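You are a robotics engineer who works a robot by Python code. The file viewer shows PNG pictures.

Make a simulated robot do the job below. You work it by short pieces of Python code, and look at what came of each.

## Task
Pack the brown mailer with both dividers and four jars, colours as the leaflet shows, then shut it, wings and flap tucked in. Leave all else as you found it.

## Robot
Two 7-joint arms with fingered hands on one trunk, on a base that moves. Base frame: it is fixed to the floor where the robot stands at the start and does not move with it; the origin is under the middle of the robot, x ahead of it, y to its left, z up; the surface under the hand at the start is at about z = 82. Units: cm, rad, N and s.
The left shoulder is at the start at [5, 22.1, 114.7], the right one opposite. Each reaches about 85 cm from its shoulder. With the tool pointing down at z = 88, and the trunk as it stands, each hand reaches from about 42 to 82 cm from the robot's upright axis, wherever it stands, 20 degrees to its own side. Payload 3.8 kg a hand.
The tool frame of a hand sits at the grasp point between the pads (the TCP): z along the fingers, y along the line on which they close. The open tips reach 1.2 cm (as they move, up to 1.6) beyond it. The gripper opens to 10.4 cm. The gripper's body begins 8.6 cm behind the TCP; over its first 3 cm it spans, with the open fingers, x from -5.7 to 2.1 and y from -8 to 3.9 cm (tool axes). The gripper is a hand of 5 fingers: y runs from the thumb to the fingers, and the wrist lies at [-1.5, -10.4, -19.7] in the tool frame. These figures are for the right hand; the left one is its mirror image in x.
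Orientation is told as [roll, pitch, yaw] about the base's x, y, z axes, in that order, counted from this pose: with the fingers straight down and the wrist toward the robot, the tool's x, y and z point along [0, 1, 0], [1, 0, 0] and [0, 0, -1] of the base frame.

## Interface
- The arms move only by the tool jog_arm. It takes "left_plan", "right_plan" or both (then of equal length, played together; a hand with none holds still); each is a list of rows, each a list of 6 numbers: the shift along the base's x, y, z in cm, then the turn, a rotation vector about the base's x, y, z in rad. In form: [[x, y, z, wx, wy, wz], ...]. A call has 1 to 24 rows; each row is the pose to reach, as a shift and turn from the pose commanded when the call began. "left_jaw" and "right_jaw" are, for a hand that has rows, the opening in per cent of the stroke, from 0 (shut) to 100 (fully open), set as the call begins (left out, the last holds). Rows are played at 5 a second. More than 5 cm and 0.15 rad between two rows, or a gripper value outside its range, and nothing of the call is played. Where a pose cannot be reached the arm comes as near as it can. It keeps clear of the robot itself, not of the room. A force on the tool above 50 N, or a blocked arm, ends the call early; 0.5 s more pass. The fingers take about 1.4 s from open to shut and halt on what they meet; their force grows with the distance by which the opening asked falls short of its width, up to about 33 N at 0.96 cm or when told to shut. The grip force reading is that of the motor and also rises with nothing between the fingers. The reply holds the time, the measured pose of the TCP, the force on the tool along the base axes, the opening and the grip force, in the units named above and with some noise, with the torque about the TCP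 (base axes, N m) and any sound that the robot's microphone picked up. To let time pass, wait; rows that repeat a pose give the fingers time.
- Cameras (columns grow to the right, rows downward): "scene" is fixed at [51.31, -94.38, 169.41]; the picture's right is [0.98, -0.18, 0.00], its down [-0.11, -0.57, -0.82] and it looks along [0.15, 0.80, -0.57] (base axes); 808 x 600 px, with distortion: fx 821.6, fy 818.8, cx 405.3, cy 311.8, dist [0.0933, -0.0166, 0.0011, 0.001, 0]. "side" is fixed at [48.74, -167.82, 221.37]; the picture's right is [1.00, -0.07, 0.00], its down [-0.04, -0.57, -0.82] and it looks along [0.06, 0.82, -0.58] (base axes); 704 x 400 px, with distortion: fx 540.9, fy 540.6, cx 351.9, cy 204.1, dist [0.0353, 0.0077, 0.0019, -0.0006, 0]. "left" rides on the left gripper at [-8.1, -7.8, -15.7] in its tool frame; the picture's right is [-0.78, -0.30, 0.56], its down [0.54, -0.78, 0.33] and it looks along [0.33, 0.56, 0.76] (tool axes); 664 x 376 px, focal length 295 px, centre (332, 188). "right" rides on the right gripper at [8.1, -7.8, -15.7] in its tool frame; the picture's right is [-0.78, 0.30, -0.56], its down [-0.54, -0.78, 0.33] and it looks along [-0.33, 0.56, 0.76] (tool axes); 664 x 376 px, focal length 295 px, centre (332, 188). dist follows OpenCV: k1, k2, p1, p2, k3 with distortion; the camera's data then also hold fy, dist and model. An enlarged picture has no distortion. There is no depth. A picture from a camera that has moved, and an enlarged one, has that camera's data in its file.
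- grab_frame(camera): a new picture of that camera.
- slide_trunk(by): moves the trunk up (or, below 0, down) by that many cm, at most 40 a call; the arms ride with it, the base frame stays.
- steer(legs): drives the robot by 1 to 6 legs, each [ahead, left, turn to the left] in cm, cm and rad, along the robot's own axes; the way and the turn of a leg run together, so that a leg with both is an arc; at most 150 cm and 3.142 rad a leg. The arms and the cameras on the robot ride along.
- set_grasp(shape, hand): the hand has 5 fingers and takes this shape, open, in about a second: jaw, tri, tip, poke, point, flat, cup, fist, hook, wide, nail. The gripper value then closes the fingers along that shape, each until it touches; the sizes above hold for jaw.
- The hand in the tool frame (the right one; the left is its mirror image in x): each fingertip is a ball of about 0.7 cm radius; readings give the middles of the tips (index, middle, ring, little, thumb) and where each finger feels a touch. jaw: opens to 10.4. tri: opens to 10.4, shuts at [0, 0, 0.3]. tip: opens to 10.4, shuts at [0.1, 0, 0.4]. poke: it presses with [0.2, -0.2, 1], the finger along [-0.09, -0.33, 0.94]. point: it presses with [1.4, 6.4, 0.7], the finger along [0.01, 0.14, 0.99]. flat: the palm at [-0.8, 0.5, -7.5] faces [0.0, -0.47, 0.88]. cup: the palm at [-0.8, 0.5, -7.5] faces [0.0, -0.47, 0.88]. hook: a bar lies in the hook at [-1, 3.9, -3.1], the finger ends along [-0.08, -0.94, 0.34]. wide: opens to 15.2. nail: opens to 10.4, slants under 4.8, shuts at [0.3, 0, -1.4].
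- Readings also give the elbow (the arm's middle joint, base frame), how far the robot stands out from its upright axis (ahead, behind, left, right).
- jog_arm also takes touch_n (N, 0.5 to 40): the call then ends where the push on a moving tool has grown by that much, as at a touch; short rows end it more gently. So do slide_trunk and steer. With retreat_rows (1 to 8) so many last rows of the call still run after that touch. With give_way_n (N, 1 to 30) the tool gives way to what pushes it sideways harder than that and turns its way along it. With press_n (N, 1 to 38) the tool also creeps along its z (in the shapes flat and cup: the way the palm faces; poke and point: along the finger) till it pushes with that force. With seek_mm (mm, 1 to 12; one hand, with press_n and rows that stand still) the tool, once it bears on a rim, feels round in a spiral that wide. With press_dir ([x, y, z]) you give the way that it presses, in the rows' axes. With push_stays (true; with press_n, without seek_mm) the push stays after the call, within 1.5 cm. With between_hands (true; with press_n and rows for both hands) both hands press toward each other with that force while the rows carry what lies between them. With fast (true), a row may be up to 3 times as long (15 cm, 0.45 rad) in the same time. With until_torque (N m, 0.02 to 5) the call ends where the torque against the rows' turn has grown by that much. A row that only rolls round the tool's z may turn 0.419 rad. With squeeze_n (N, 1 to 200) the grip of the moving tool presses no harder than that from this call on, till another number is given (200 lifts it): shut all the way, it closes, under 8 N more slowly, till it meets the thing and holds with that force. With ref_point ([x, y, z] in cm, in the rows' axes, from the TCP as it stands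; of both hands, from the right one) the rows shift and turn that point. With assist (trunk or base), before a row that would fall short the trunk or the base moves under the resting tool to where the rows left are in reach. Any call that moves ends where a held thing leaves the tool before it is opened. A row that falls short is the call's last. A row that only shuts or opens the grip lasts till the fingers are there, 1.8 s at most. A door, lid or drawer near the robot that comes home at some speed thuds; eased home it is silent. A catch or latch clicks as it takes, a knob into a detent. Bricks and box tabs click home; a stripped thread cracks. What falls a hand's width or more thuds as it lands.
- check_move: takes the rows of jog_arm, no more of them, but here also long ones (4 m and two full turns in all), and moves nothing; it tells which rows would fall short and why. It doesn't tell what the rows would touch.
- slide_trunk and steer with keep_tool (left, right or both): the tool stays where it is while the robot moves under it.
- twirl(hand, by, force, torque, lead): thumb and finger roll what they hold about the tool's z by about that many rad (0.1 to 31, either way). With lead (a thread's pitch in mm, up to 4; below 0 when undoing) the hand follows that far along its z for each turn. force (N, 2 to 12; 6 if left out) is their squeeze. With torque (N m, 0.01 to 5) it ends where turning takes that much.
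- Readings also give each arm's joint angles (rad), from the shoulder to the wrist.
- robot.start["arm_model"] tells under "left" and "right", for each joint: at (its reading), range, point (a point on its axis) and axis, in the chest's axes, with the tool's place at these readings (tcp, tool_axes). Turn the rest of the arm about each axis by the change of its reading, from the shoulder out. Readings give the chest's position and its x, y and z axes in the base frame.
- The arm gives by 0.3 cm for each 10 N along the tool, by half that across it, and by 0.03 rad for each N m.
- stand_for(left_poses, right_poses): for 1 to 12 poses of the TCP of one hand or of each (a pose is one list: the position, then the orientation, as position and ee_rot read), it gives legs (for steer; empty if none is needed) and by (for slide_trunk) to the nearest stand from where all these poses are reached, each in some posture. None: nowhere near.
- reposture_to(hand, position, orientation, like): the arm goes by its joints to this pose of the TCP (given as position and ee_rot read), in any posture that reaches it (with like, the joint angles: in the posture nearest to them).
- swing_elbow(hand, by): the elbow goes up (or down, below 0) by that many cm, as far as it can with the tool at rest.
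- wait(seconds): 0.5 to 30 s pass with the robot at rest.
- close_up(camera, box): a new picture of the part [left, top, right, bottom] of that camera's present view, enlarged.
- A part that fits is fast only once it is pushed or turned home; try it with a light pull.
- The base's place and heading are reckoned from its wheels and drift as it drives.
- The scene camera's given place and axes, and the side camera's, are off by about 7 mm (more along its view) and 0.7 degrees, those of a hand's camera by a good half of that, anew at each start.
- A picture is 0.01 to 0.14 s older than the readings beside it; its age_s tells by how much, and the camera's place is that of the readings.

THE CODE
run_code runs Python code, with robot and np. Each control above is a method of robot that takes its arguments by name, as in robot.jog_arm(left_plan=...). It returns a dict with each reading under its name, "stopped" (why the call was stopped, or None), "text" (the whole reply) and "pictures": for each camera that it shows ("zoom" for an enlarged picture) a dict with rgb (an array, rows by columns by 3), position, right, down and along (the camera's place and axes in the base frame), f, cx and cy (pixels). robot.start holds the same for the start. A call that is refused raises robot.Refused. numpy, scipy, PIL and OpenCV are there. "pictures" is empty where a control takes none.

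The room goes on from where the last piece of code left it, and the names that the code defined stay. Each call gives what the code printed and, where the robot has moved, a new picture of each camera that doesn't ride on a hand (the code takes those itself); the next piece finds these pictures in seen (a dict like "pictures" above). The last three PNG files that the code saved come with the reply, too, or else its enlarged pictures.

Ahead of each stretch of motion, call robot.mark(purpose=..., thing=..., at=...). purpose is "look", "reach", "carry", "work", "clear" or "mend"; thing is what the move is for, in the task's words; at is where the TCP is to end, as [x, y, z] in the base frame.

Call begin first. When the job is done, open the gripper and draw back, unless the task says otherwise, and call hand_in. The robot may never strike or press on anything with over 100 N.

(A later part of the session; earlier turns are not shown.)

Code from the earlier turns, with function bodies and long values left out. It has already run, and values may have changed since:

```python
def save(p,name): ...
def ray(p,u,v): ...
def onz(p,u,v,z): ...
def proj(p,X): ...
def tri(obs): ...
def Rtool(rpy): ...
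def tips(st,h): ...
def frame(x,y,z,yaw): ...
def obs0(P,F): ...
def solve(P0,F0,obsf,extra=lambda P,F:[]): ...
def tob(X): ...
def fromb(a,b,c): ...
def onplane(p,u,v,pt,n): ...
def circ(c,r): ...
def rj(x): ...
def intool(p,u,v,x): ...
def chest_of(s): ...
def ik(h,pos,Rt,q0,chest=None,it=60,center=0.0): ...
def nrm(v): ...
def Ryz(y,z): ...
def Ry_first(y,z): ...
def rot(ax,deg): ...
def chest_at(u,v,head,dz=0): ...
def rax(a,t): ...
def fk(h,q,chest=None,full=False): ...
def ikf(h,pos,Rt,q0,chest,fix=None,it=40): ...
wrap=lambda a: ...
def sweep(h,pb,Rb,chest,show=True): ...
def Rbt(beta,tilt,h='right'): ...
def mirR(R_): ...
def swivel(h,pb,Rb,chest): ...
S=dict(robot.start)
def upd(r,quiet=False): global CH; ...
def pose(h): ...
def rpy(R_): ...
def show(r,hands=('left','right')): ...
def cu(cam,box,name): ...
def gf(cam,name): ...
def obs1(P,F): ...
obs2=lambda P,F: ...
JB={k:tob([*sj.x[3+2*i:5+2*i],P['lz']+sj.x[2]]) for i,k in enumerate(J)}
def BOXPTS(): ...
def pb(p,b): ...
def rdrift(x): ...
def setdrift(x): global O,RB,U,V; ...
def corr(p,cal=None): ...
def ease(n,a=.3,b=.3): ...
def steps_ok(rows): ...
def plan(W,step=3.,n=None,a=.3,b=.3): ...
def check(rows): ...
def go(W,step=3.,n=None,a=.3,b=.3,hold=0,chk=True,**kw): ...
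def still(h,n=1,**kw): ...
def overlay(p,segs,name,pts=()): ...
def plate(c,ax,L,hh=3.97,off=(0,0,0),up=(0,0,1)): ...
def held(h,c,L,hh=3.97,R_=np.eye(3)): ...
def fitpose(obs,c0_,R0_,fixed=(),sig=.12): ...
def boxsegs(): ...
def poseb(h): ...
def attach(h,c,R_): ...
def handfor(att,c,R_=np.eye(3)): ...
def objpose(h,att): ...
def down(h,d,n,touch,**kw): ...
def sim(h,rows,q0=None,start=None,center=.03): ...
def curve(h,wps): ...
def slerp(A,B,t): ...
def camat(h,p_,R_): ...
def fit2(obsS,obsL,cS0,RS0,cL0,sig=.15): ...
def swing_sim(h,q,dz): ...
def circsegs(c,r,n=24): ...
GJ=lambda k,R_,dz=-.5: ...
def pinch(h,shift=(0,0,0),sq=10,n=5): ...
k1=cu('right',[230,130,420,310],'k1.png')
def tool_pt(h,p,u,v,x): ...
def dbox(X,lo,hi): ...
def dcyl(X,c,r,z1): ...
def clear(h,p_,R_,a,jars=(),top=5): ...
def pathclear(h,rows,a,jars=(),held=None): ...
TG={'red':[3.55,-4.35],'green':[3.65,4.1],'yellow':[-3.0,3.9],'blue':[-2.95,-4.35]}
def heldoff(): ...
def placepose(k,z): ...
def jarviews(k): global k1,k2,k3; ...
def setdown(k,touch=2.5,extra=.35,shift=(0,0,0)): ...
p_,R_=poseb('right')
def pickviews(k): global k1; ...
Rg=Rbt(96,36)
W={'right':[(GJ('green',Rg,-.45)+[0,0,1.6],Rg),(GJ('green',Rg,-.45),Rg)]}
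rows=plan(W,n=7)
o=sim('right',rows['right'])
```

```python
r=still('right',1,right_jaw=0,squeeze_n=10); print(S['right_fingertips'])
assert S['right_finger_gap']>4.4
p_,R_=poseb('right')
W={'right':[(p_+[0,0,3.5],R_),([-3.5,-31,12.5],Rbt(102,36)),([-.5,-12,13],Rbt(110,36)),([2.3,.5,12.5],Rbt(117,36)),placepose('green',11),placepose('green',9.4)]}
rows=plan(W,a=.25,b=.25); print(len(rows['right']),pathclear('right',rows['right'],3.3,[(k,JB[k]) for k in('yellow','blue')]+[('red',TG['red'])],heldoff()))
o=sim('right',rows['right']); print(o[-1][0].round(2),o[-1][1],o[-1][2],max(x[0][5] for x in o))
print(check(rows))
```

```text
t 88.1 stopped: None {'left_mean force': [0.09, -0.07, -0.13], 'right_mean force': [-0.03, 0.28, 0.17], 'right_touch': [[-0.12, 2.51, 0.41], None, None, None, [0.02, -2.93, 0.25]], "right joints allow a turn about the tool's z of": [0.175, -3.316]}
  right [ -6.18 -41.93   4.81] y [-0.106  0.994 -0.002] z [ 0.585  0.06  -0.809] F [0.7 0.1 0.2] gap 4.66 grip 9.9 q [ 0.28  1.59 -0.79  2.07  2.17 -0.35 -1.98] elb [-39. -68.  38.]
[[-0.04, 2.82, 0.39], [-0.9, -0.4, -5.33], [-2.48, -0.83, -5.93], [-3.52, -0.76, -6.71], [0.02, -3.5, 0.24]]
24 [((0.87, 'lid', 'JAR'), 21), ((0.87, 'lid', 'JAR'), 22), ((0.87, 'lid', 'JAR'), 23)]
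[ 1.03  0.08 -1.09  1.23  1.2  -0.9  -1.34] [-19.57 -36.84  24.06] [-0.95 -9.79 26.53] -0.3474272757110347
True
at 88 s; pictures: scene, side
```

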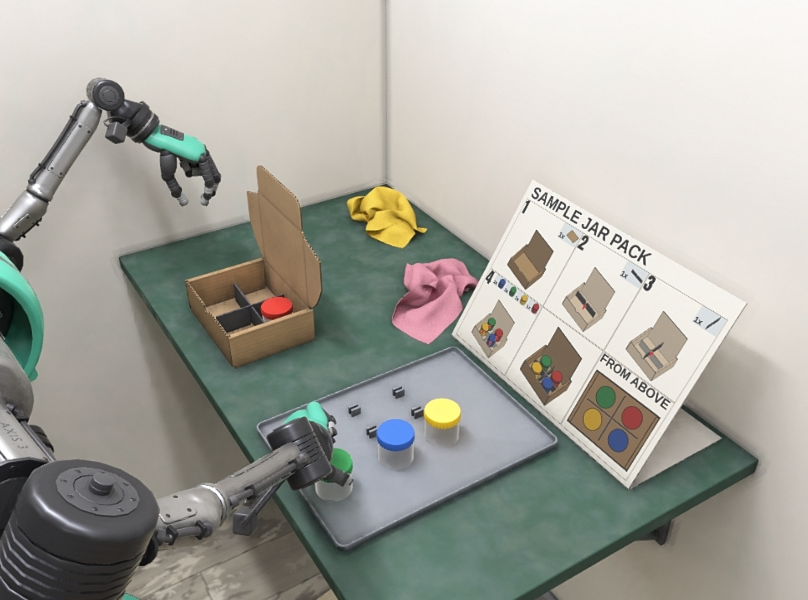

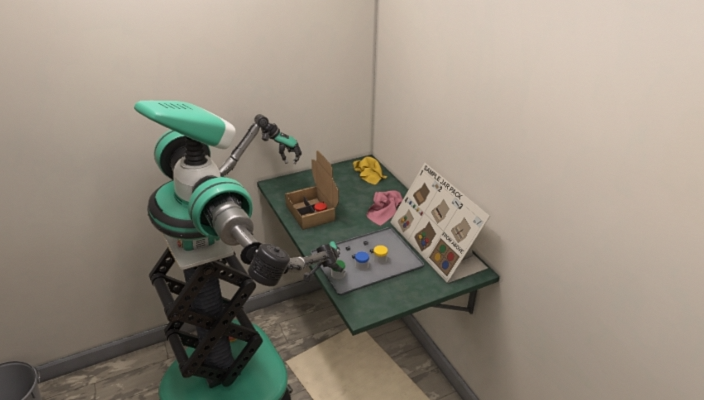

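```python
robot.mark(purpose='carry',thing='green jar',at=fromb(*placepose('green',4.5)[0]).tolist())
go(W,a=.25,b=.25); print(S['right_fingertips'])
jarviews('green')
```

```text
t 93.4 stopped: None {'right_touch': [[0.01, 2.45, 0.39], None, None, None, [0.01, -2.93, 0.29]], "right joints allow a turn about the tool's z of": [1.222, -1.222]}
  right [3.25 4.58 9.62] y [-0.469  0.883  0.006] z [ 0.521  0.282 -0.806] F [ 0.   0.  -0.6] gap 4.69 grip 9.5 q [ 0.99  0.06 -1.03  1.23  1.16 -0.93 -1.36] elb [-20. -36.  23.]
[[-0.04, 2.82, 0.39], [-0.96, -0.13, -5.82], [-2.44, -0.34, -6.58], [-3.73, -0.6, -7.11], [-0.04, -3.44, 0.31]]
pinch centre [3.57 4.4  9.33]
at 93 s; pictures: scene, side, k1.png, k2.png, k3.png
```

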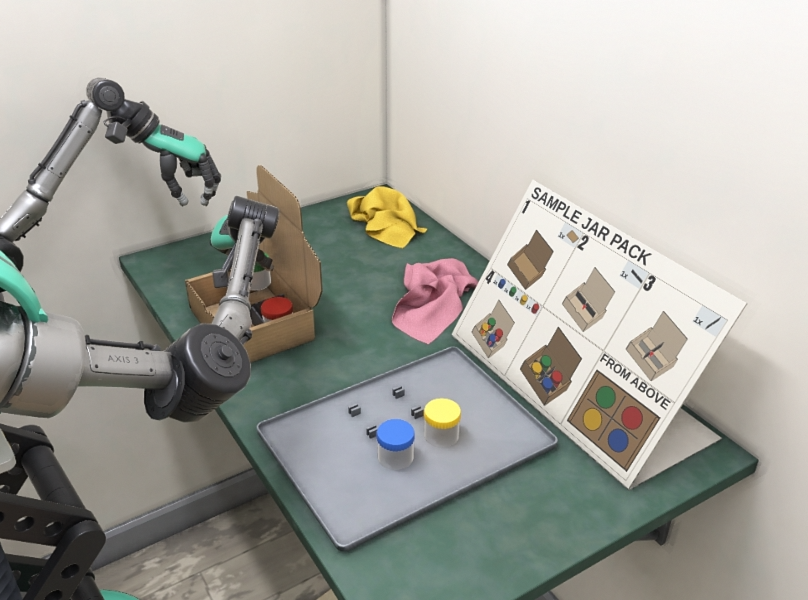

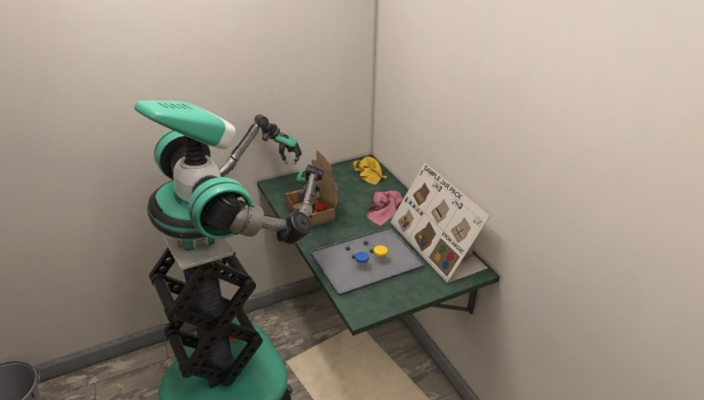

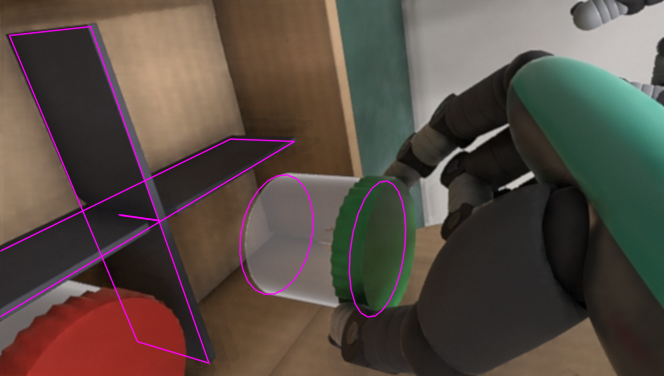

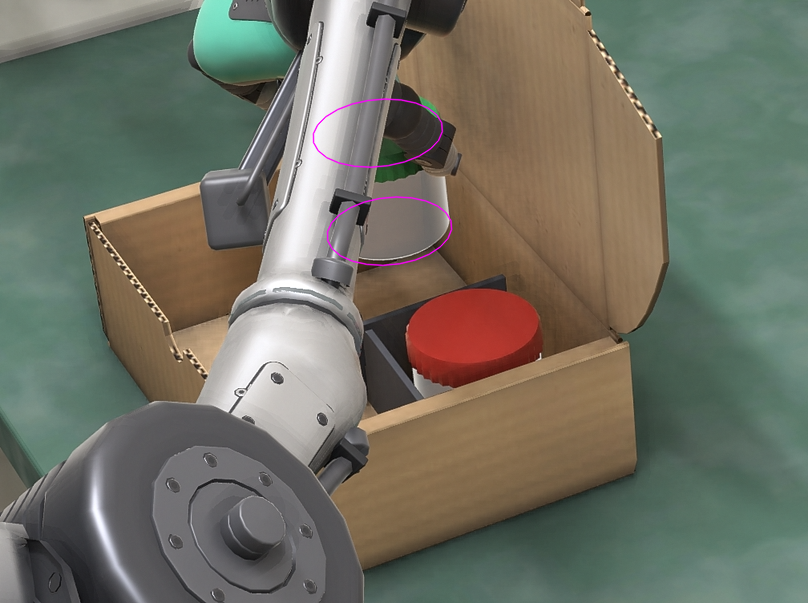

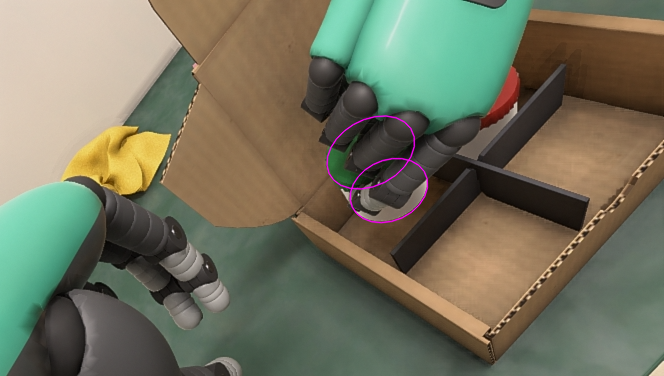

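```python
r=setdown('green',extra=.6,shift=(.05,.1,0)); jarviews('green')
```

```text
t 97.4 stopped: stopped in row 17 (right hand): the force on the tool changed by as much as was asked; the commanded pose now lies on the row's line, as far along as the tool got {'right_touch': [[-0.02, 2.5, 0.37], None, None, None, [0.01, -2.99, 0.25]], "right joints allow a turn about the tool's z of": [1.047, -1.047], 'stopped in row 17 (right hand)': "the force on the tool changed by as much as was asked; the commanded pose now lies on the row's line, as far along as the tool got"}
  right [3.46 4.18 4.66] y [-0.467  0.884  0.006] z [ 0.522  0.281 -0.806] F [0.6 0.1 2.1] gap 4.7 grip 10.0 q [ 0.93  0.03 -1.04  1.13  1.17 -0.85 -1.47] elb [-21. -36.  22.]
pinch centre [3.79 4.   4.37]
at 97 s; pictures: scene, side, k1.png, k2.png, k3.png
```

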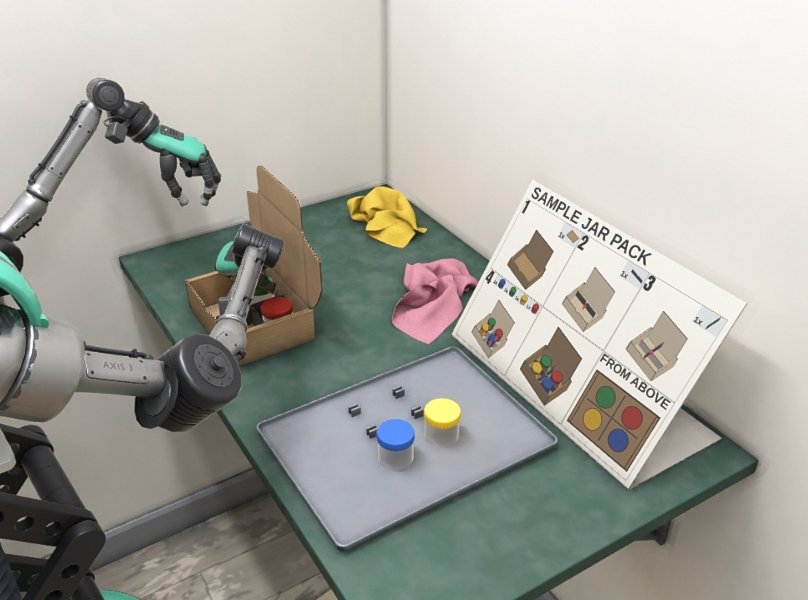

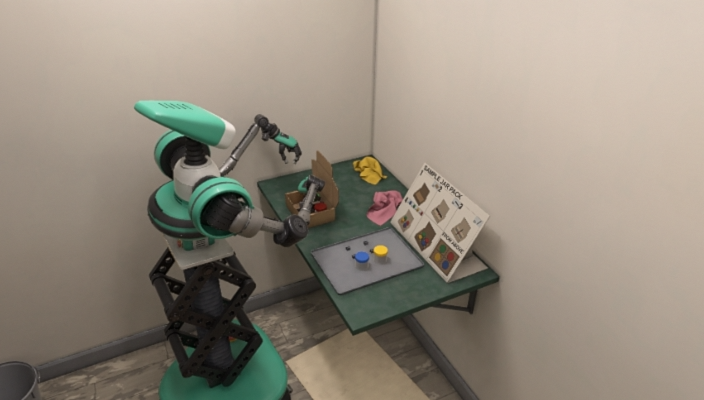

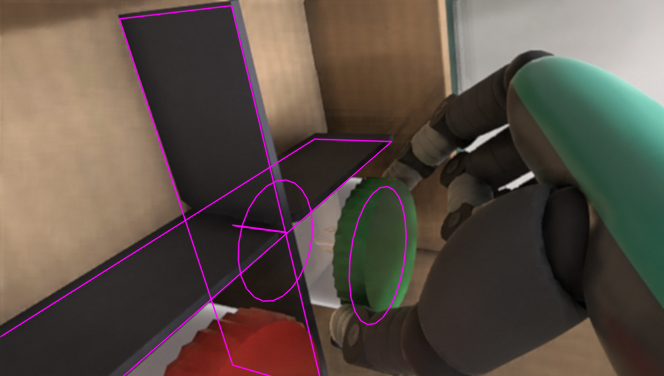

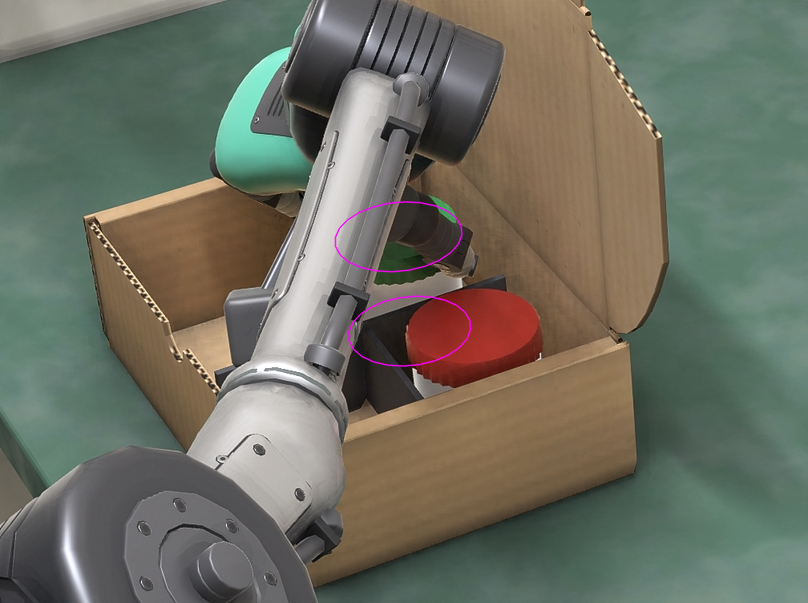

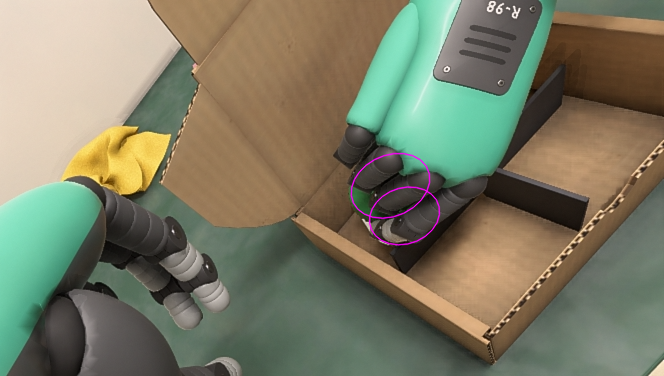

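```python
robot.mark(purpose='clear',thing='green jar',at=fromb(2,2,11.5).tolist())
r=still('right',1,right_jaw=56); print(S['right_fingertips'])
p_,R_=poseb('right'); Ry=Rbt(68,0)
W={'right':[(p_+[0,0,3],R_),(p_+[-2,-2.5,6.8],R_),([-.5,-12,12.5],Rbt(100,26)),([3,-27,12.5],Rbt(82,12)),(GJ('yellow',Ry,-.42)+[-.3,0,4],Ry)]}
rows=plan(W,a=.3,b=.25); print(len(rows['right']),pathclear('right',rows['right'],3.65,[(k,JB[k]) for k in('yellow','blue')]+[('red',TG['red'])]))
o=sim('right',rows['right']); print(o[-1][0].round(2),o[-1][1],o[-1][2])
assert pathclear('right',rows['right'][2:],3.65)[0][0][0]>.3
robot.mark(purpose='reach',thing='yellow jar',at=fromb(*GJ('yellow',Ry)).tolist())
go(W,a=.3,b=.25)
pickviews('yellow')
k2=cu('scene',[180,260,330,370],'k2.png')
k3=cu('left',[400,0,664,270],'k3.png')
```

```text
t 98.9 stopped: None {'left_mean force': [-0.04, 0.04, 0.08], 'right_mean force': [-0.28, -0.07, 0.39], "right joints allow a turn about the tool's z of": [1.047, -1.047]}
  right [3.48 4.18 4.61] y [-0.467  0.884  0.006] z [ 0.522  0.281 -0.806] F [ 0.2 -0.1 -0.7] gap 5.89 grip 0.0 q [ 0.93  0.03 -1.04  1.13  1.17 -0.85 -1.47] elb [-21. -36.  22.]
[[0.03, 3.62, 0.4], [-0.9, -0.28, -4.81], [-2.46, -0.58, -5.91], [-3.54, -0.89, -6.52], [0.0, -3.74, 0.24]]
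24 [((0.49, 'wallL', 'iDIP'), 0), ((0.61, 'wallL', 'iDIP'), 1), ((0.84, 'wallL', 'itip'), 2)]
[ 1.01  0.73 -0.73  1.06  1.54 -1.3  -1.04] [-22.87 -55.54  27.81] [  9.79 -51.46  28.71]
t 104.2 stopped: None {"right joints allow a turn about the tool's z of": [3.316, -0.524]}
  right [ 12.3  -41.11   8.98] y [ 0.363  0.932 -0.003] z [ 0.001 -0.004 -1.   ] F [-0.5 -0.   0.2] gap 5.87 grip 0.0 q [ 0.96  0.68 -0.61  1.06  1.44 -1.36 -1.06] elb [-23. -55.  27.]
at 104 s; pictures: scene, side, k1.png, k2.png, k3.png
```

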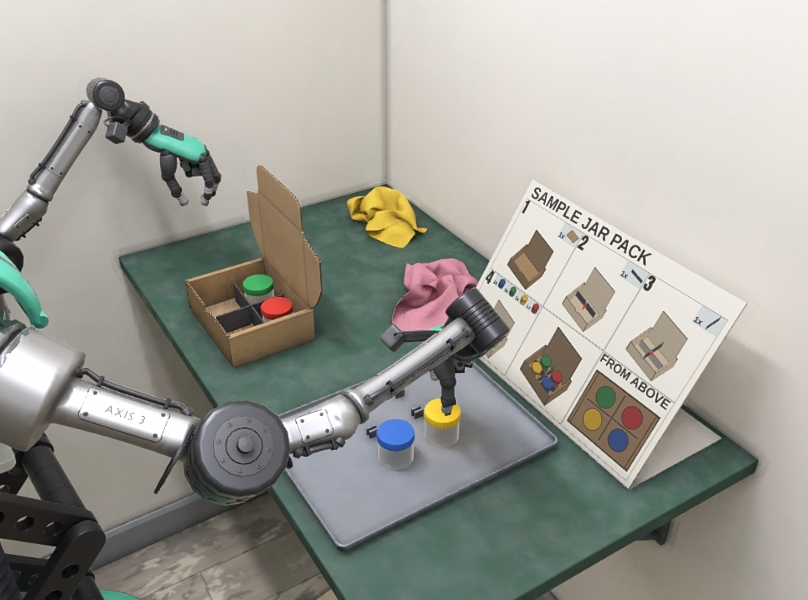

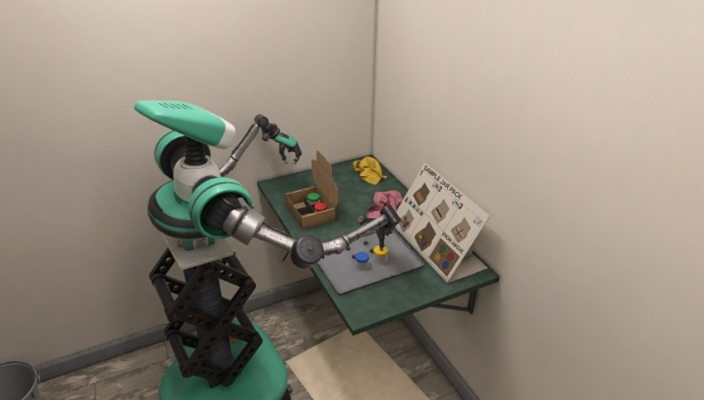

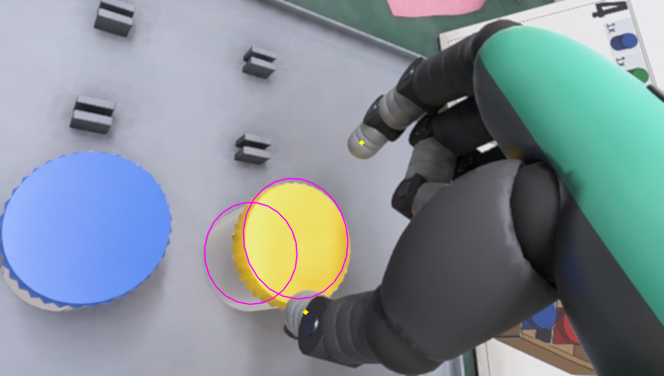

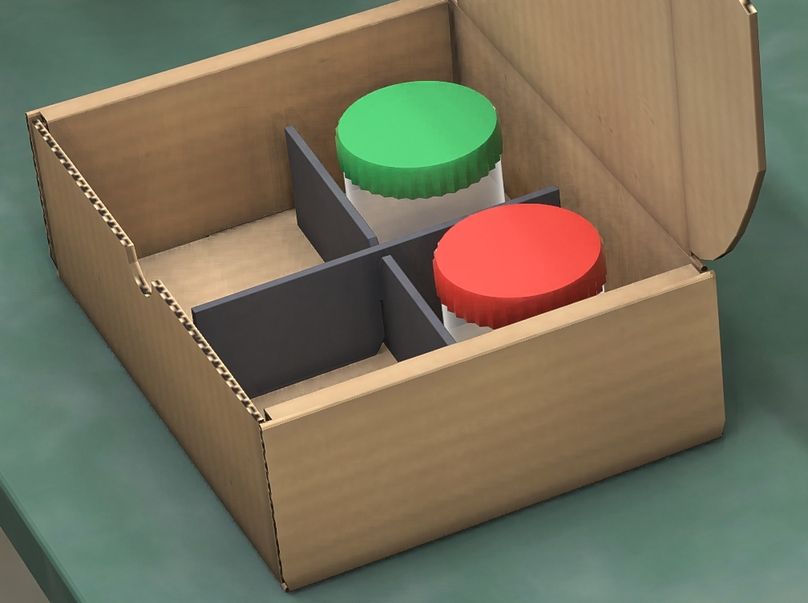

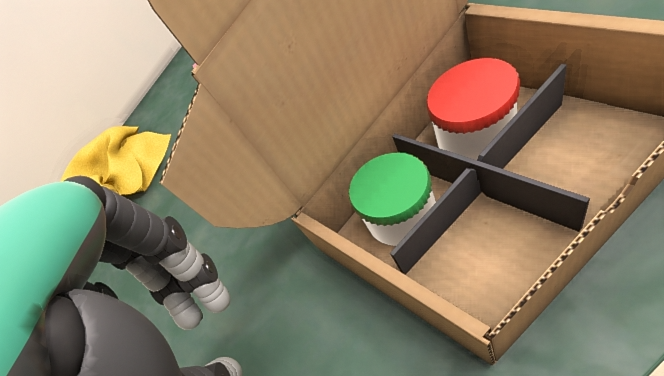

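```python
g_=GJ('yellow',Ry,-.45)
go({'right':[(g_+[0,0,1.8],Ry),(g_,Ry)]},n=6,right_jaw=74)
print([tob(x) for x in tips(S,'right')[[0,4]]],JB['yellow'])
pickviews('yellow'); save(k1,'k0.png')
r=still('right',1,right_jaw=0,squeeze_n=10); print(S['right_fingertips'])
assert S['right_finger_gap']>4.4
p_,R_=poseb('right')
W={'right':[(p_+[0,0,3.5],R_),([6,-33,12.5],Rbt(64,0)),([-2.5,-19,13],Rbt(60,0)),([-3,0,12.5],Rbt(55,0)),placepose('yellow',11),placepose('yellow',9.4)]}
rows=plan(W,a=.25,b=.25); pc=pathclear('right',rows['right'],3.3,[(k,JB[k]) for k in('blue',)]+[('red',TG['red']),('green',TG['green'])],heldoff()); print(len(rows['right']),pc)
assert pc[0][0][0]>.3
robot.mark(purpose='carry',thing='yellow jar',at=fromb(*placepose('yellow',4.5)[0]).tolist())
go(W,a=.25,b=.25); print(S['right_fingertips'])
jarviews('yellow')
```

```text
t 105.8 stopped: None {"right joints allow a turn about the tool's z of": [3.142, -0.349]}
  right [ 12.46 -41.35   5.08] y [ 0.38   0.925 -0.001] z [-0.01   0.003 -1.   ] F [-0.1  0.  -0.4] gap 7.68 grip 0.1 q [ 0.94  0.64 -0.61  0.96  1.43 -1.3  -1.13] elb [-23. -53.  26.]
[array([ 14.21, -37.2 ,   4.71]), array([ 10.66, -45.68,   4.75])] [ 12.61 -41.21   5.05]
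t 107.7 stopped: None {'left_mean force': [-0.11, -0.01, -0.18], 'right_mean force': [0.11, -0.23, 0.07], 'right_touch': [[-0.07, 2.62, 0.47], None, None, None, [0.09, -2.78, 0.3]], "right joints allow a turn about the tool's z of": [3.142, -0.349]}
  right [ 12.49 -41.35   5.11] y [ 0.38   0.925 -0.001] z [-0.01   0.003 -1.   ] F [-0.1  0.5  0. ] gap 4.77 grip 9.9 q [ 0.94  0.64 -0.61  0.96  1.43 -1.3  -1.13] elb [-23. -53.  26.]
[[0.04, 3.07, 0.35], [-0.95, -0.26, -5.23], [-2.51, -0.77, -6.0], [-3.66, -0.83, -6.52], [-0.06, -3.22, 0.32]]
24 [((0.98, 'long', 'JAR'), 23), ((1.33, 'long', 'JAR'), 22), ((1.39, 'green', 'JAR'), 23)]
t 113.0 stopped: None {'right_touch': [[0.03, 2.57, 0.39], None, None, None, [0.06, -2.68, 0.28]], "right joints allow a turn about the tool's z of": [1.222, -1.222]}
  right [-2.93  4.04  9.59] y [0.572 0.82  0.006] z [ 0.003  0.005 -1.   ] F [-0.3 -0.3 -0.6] gap 4.73 grip 10.1 q [ 0.96  0.   -1.08  1.42  0.63 -1.21  0.26] elb [-21. -35.  23.]
[[0.04, 3.07, 0.35], [-0.88, -0.23, -5.83], [-2.51, -0.43, -6.6], [-3.74, -0.63, -7.18], [-0.06, -3.22, 0.32]]
pinch centre [-2.97  3.98  9.24]
at 113 s; pictures: scene, side, k1.png, k2.png, k3.png
```

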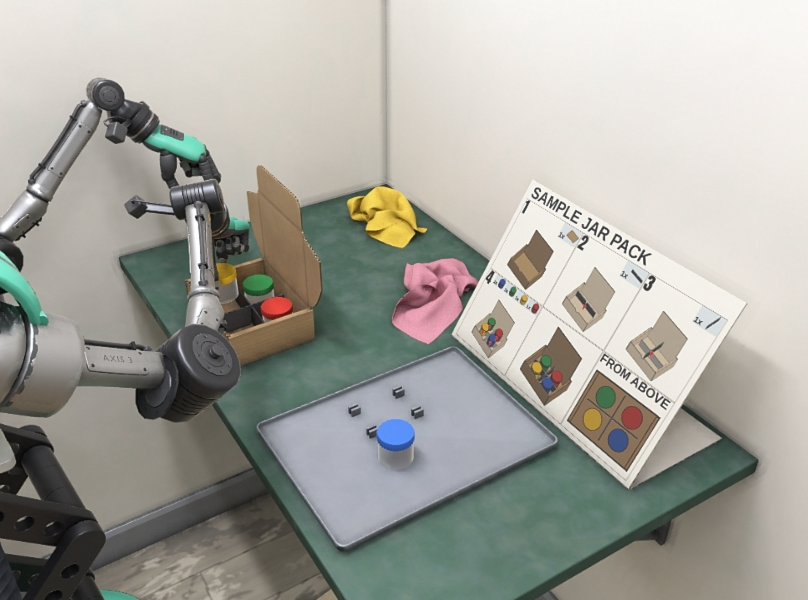

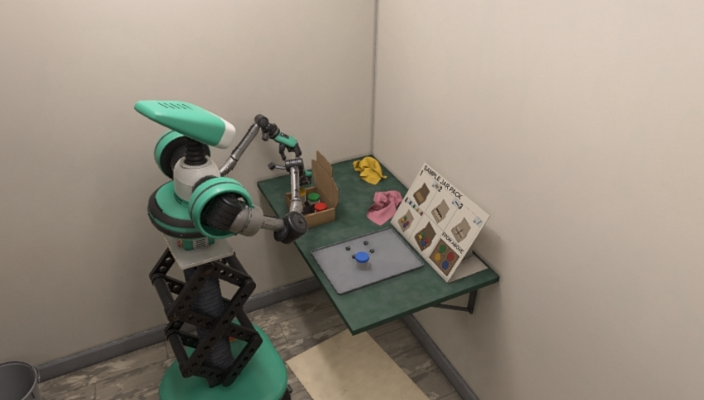

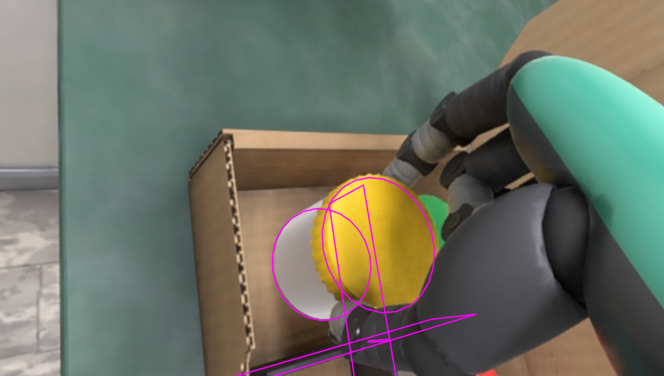

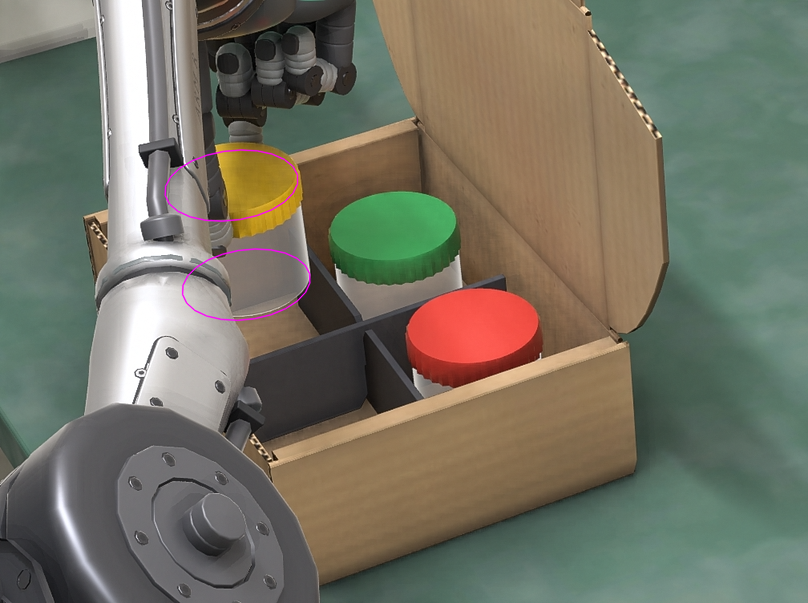

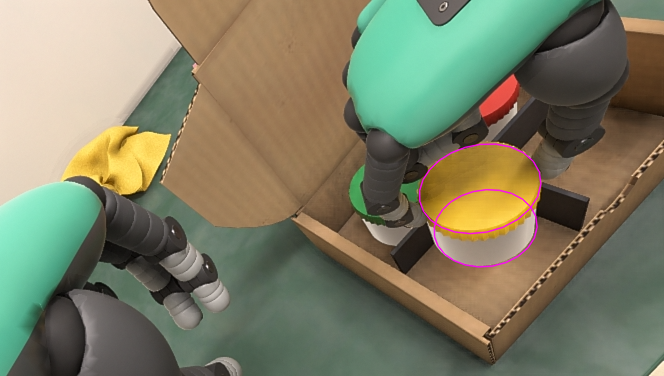

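```python
r=setdown('yellow',extra=.6,shift=(.05,0,0)); jarviews('yellow')
```

```text
t 116.7 stopped: stopped in row 16 (right hand): the force on the tool changed by as much as was asked; the commanded pose now lies on the row's line, as far along as the tool got {'right_touch': [[0.03, 2.49, 0.43], None, None, None, [0.12, -2.8, 0.3]], "right joints allow a turn about the tool's z of": [1.047, -1.222], 'stopped in row 16 (right hand)': "the force on the tool changed by as much as was asked; the commanded pose now lies on the row's line, as far along as the tool got"}
  right [-2.76  3.95  4.87] y [0.572 0.82  0.006] z [ 0.003  0.005 -1.   ] F [-0.5  0.3  1.6] gap 4.73 grip 10.1 q [ 0.9   0.   -1.11  1.35  0.6  -1.11  0.23] elb [-22. -35.  21.]
pinch centre [-2.81  3.89  4.52]
at 117 s; pictures: scene, side, k1.png, k2.png, k3.png
```

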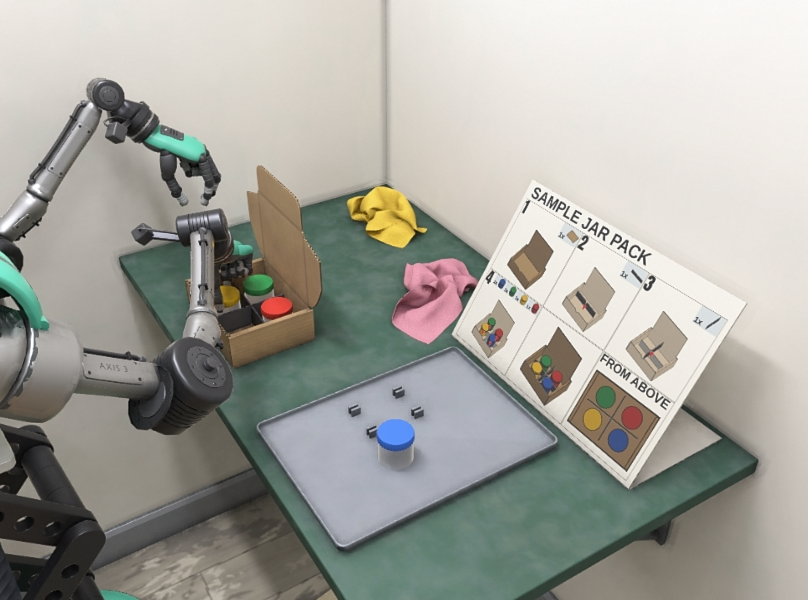

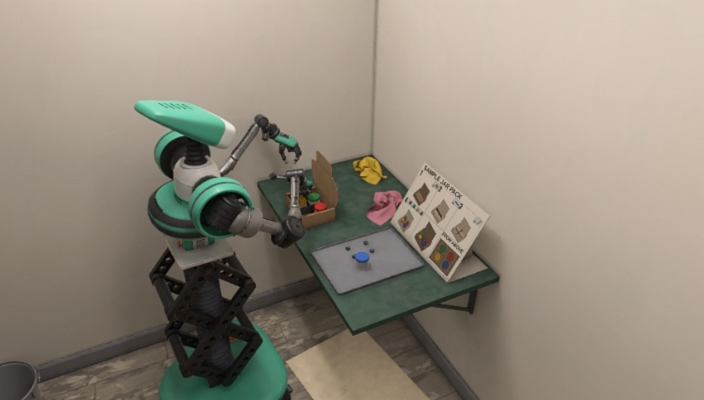

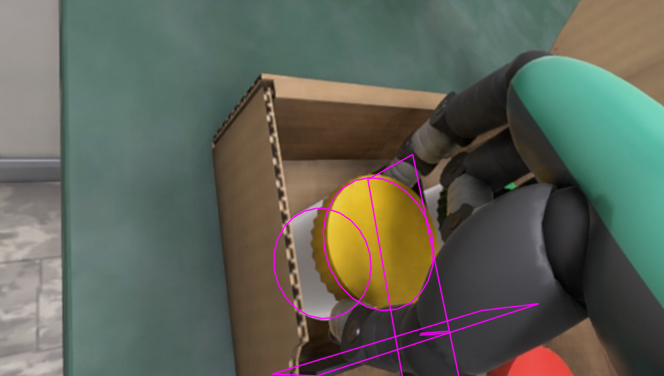

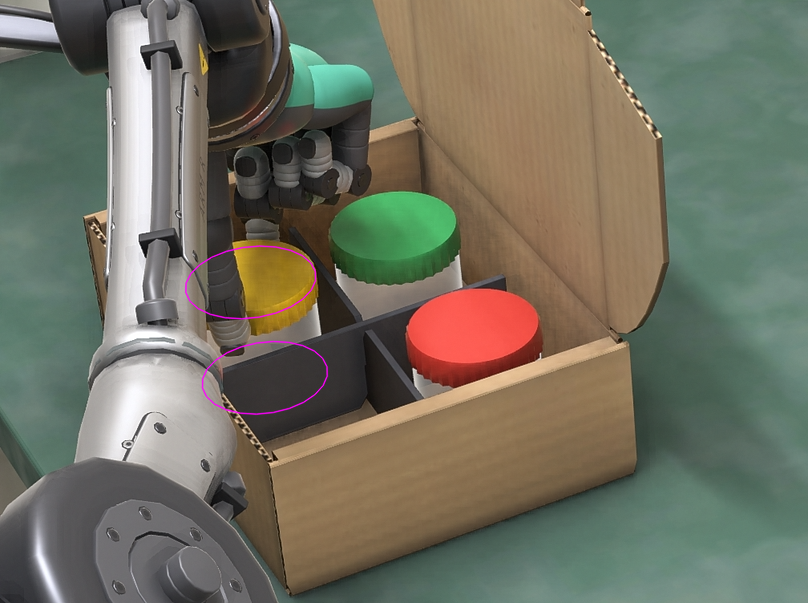

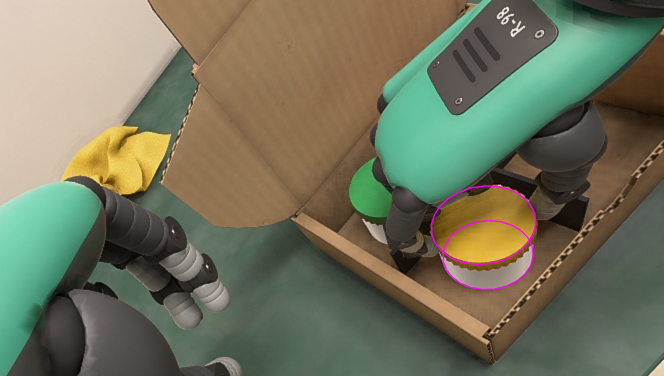

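```python
robot.mark(purpose='clear',thing='yellow jar',at=fromb(-3,2,11.5).tolist())
r=still('right',1,right_jaw=55); print(S['right_fingertips'])
p_,R_=poseb('right'); Rb_=Rbt(58,8)
W={'right':[(p_+[0,0,3],R_),(p_+[-.2,-3,6.3],R_),([-2.5,-17,11.5],Rbt(56,4)),(GJ('blue',Rb_,-.42)+[-.3,0,4],Rb_)]}
rows=plan(W,a=.3,b=.25); pc=pathclear('right',rows['right'][2:],3.65,[('blue',JB['blue'])]); print(len(rows['right']),pc)
assert pc[0][0][0]>.3
robot.mark(purpose='reach',thing='blue jar',at=fromb(*GJ('blue',Rb_)).tolist())
go(W,a=.3,b=.25)
pickviews('blue')
k2=cu('scene',[180,260,330,370],'k2.png')
k3=cu('left',[400,0,664,270],'k3.png')
```

```text
t 118.0 stopped: None {'left_mean force': [0.06, -0.24, -0.12], 'right_mean force': [0.1, 0.16, 0.67], "right joints allow a turn about the tool's z of": [1.047, -1.222]}
  right [-2.9   4.02  4.81] y [0.572 0.82  0.006] z [ 0.003  0.005 -1.   ] F [-0.4 -0.1  0.5] gap 5.6 grip 0.0 q [ 0.9   0.   -1.11  1.35  0.6  -1.11  0.23] elb [-22. -35.  21.]
[[-0.04, 3.47, 0.42], [-0.86, -0.33, -5.22], [-2.49, -0.57, -5.88], [-3.54, -0.78, -6.64], [0.04, -3.69, 0.32]]
24 [((1.2, 'wallL', 'idist'), 0), ((1.87, 'wallL', 'itip'), 1), ((3.02, 'blue', 'itip'), 21)]
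t 123.3 stopped: None {"right joints allow a turn about the tool's z of": [3.316, -2.618]}
  right [  4.21 -41.41   9.  ] y [ 0.53   0.848 -0.004] z [ 0.12  -0.079 -0.99 ] F [ 0.5 -0.2  0.3] gap 5.6 grip 0.0 q [ 0.6   1.08 -0.6   1.74  1.38 -1.02 -0.6 ] elb [-32. -63.  28.]
at 123 s; pictures: scene, side, k1.png, k2.png, k3.png
```

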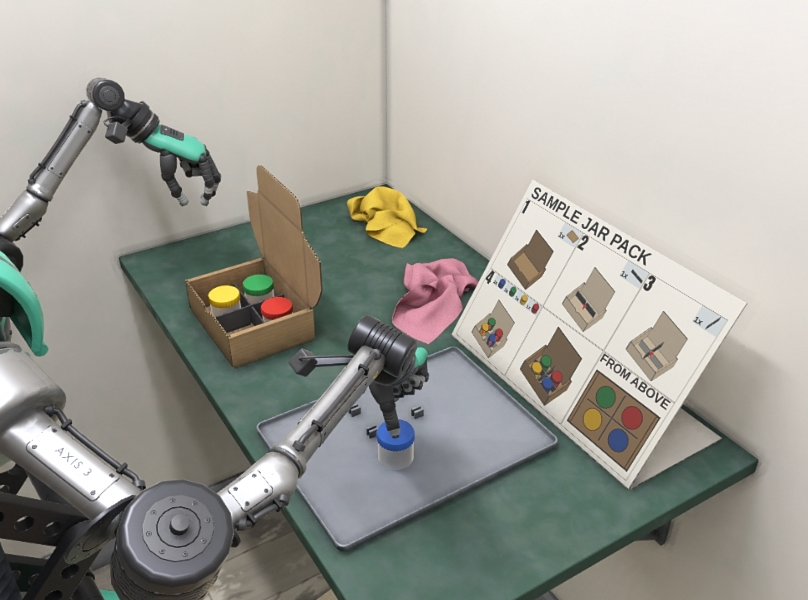

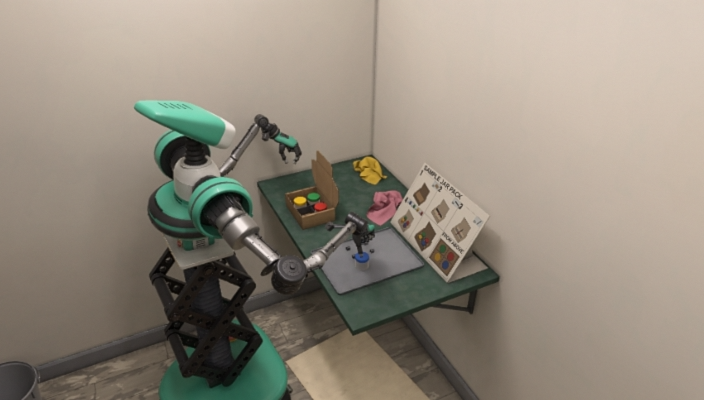

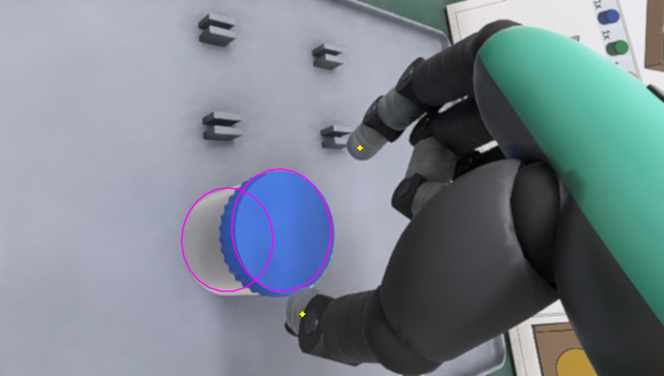

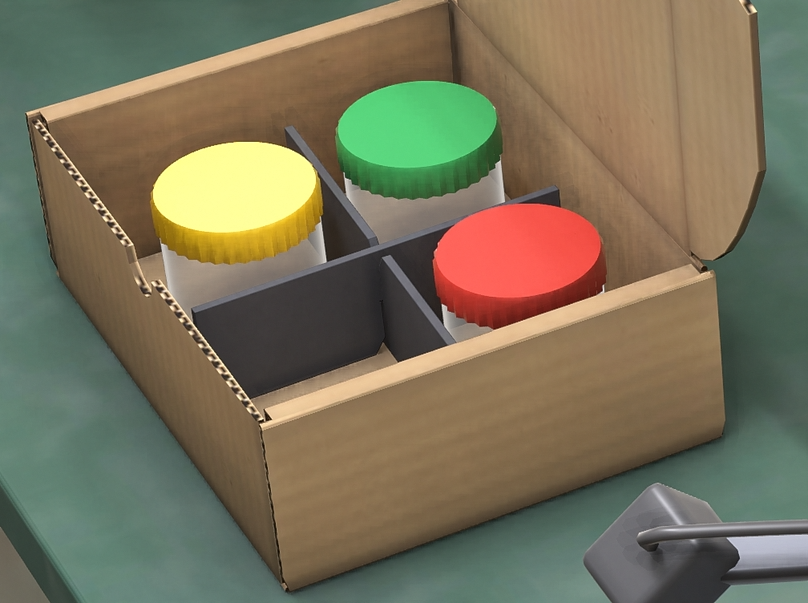

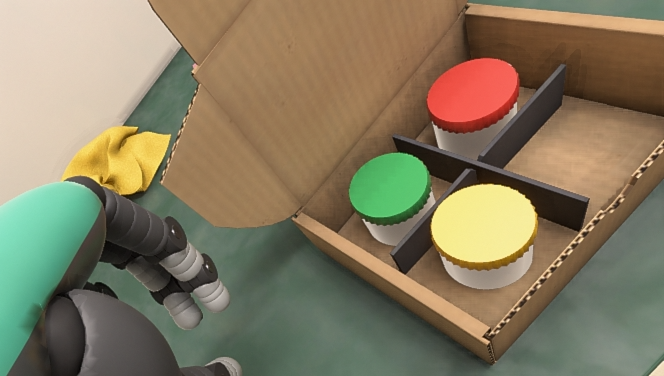

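```python
g_=GJ('blue',Rb_,-.45)
go({'right':[(g_+[0,0,1.8],Rb_),(g_,Rb_)]},n=6,right_jaw=74)
print([tob(x) for x in tips(S,'right')[[0,4]]],JB['blue'])
r=still('right',1,right_jaw=0,squeeze_n=10); print(S['right_fingertips'])
assert S['right_finger_gap']>4.4
p_,R_=poseb('right'); TG['blue']=[-3.0,-4.35]
W={'right':[(p_+[0,0,3.5],R_),([1,-32,12],Rbt(57,8)),([-2.5,-17,12.8],Rbt(56,8)),([-3,-7,12.3],Rbt(55,8)),placepose('blue',10.8),placepose('blue',9.4)]}
rows=plan(W,a=.25,b=.25); pc=pathclear('right',rows['right'],3.3,[(k,TG[k]) for k in('red','green','yellow')],heldoff()); print(len(rows['right']),pc)
assert pc[0][0][0]>.3
robot.mark(purpose='carry',thing='blue jar',at=fromb(*placepose('blue',4.5)[0]).tolist())
go(W,a=.25,b=.25); print(S['right_fingertips'])
jarviews('blue')
```

```text
t 124.7 stopped: None {"right joints allow a turn about the tool's z of": [4.363, -2.618]}
  right [  4.47 -41.53   5.07] y [ 0.53   0.848 -0.006] z [ 0.119 -0.081 -0.99 ] F [ 0.1 -0.3  0.3] gap 7.49 grip 0.1 q [ 0.56  1.03 -0.62  1.68  1.35 -0.95 -0.65] elb [-32. -63.  26.]
[array([  6.92, -37.75,   4.6 ]), array([  1.95, -45.54,   4.8 ])] [  4.44 -41.4    5.05]
t 126.4 stopped: None {'left_mean force': [-0.03, 0.02, 0.12], 'right_mean force': [-0.04, -0.07, 0.18], 'right_touch': [[-0.11, 2.63, 0.37], None, None, None, [0.08, -2.78, 0.31]], "right joints allow a turn about the tool's z of": [4.363, -2.618]}
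  right [  4.49 -41.52   5.11] y [ 0.53   0.848 -0.004] z [ 0.12  -0.079 -0.99 ] F [ 0.3 -0.3 -0.2] gap 4.77 grip 10.0 q [ 0.56  1.03 -0.62  1.68  1.35 -0.95 -0.65] elb [-32. -63.  26.]
[[-0.01, 3.06, 0.37], [-0.91, -0.23, -5.15], [-2.52, -0.71, -5.89], [-3.6, -0.82, -6.55], [0.02, -3.26, 0.27]]
20 [((0.98, 'long', 'JAR'), 19), ((1.25, 'wallR', 'JAR'), 15), ((1.29, 'red', 'JAR'), 19)]
t 131.1 stopped: None {'right_touch': [[0.0, 2.58, 0.45], None, None, None, [0.14, -2.77, 0.32]], "right joints allow a turn about the tool's z of": [1.571, -1.92]}
  right [-3.14 -4.1   9.54] y [0.574 0.819 0.005] z [ 0.111 -0.072 -0.991] F [ 0.4 -0.1 -0.3] gap 4.77 grip 10.0 q [ 0.88  0.23 -1.06  1.72  0.55 -1.3   0.24] elb [-22. -42.  21.]
[[-0.06, 2.98, 0.47], [-0.95, -0.15, -5.84], [-2.5, -0.4, -6.51], [-3.74, -0.59, -7.1], [0.02, -3.26, 0.27]]
pinch centre [-3.18 -4.24  9.19]
at 131 s; pictures: scene, side, k1.png, k2.png, k3.png
```

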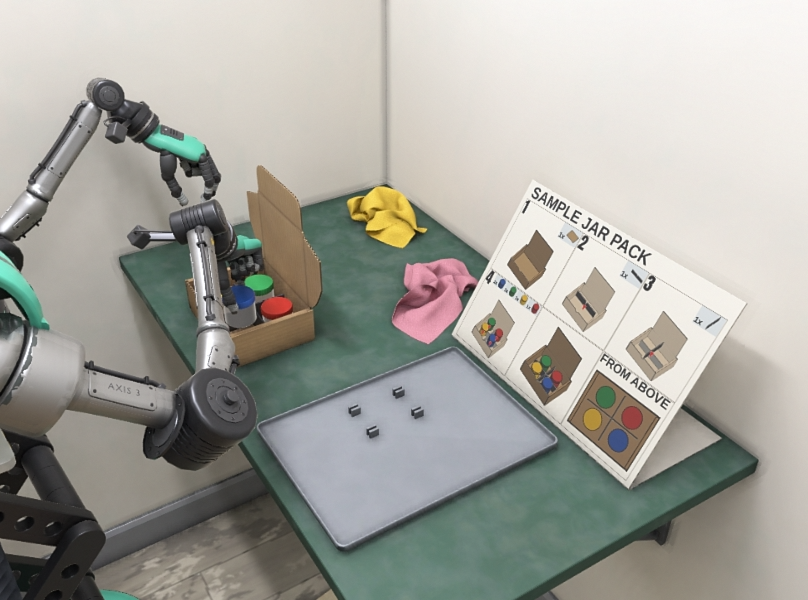

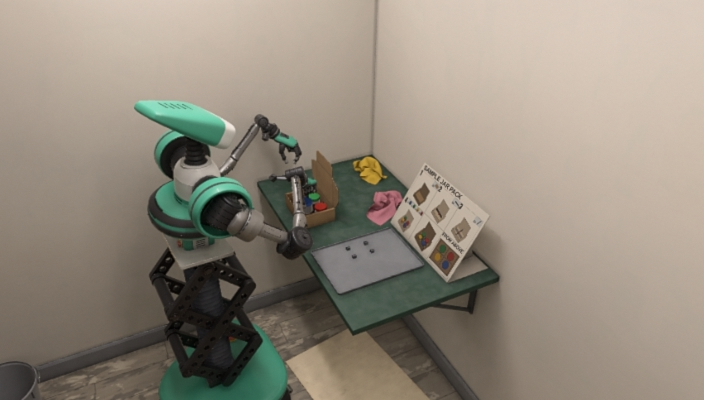

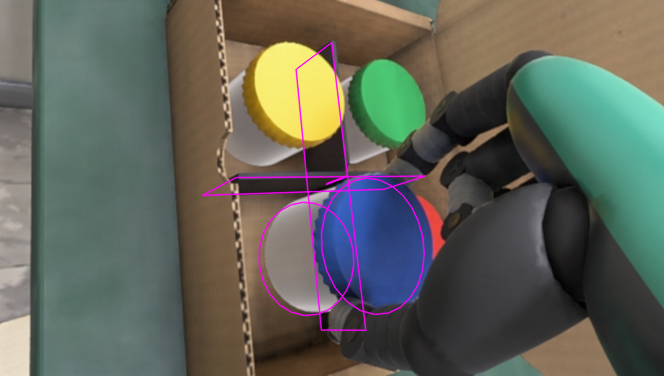

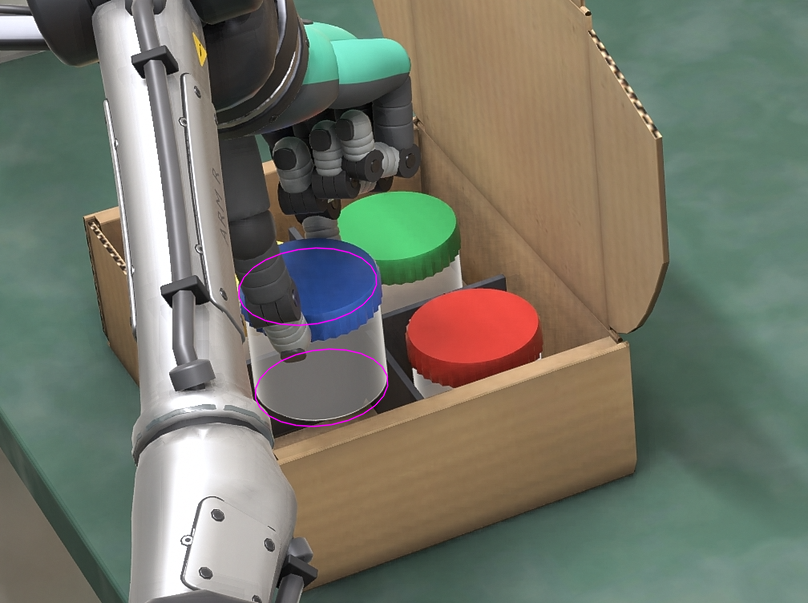

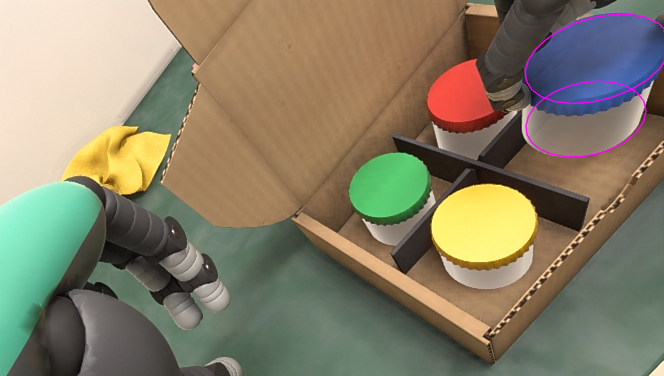

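```python
r=setdown('blue',extra=.6,shift=(-.13,0,0)); jarviews('blue')
```

```text
t 134.8 stopped: stopped in row 16 (right hand): the force on the tool changed by as much as was asked; the commanded pose now lies on the row's line, as far along as the tool got {'right_touch': [[0.03, 2.59, 0.38], None, None, None, [-0.03, -2.84, 0.26]], "right joints allow a turn about the tool's z of": [1.571, -1.92], 'stopped in row 16 (right hand)': "the force on the tool changed by as much as was asked; the commanded pose now lies on the row's line, as far along as the tool got"}
  right [-3.09 -4.2   4.8 ] y [0.574 0.819 0.005] z [ 0.111 -0.072 -0.991] F [-0.8 -0.4  1. ] gap 4.76 grip 9.8 q [ 0.83  0.24 -1.11  1.66  0.51 -1.19  0.24] elb [-23. -42.  20.]
pinch centre [-3.16 -4.37  4.45]
at 135 s; pictures: scene, side, k1.png, k2.png, k3.png
```

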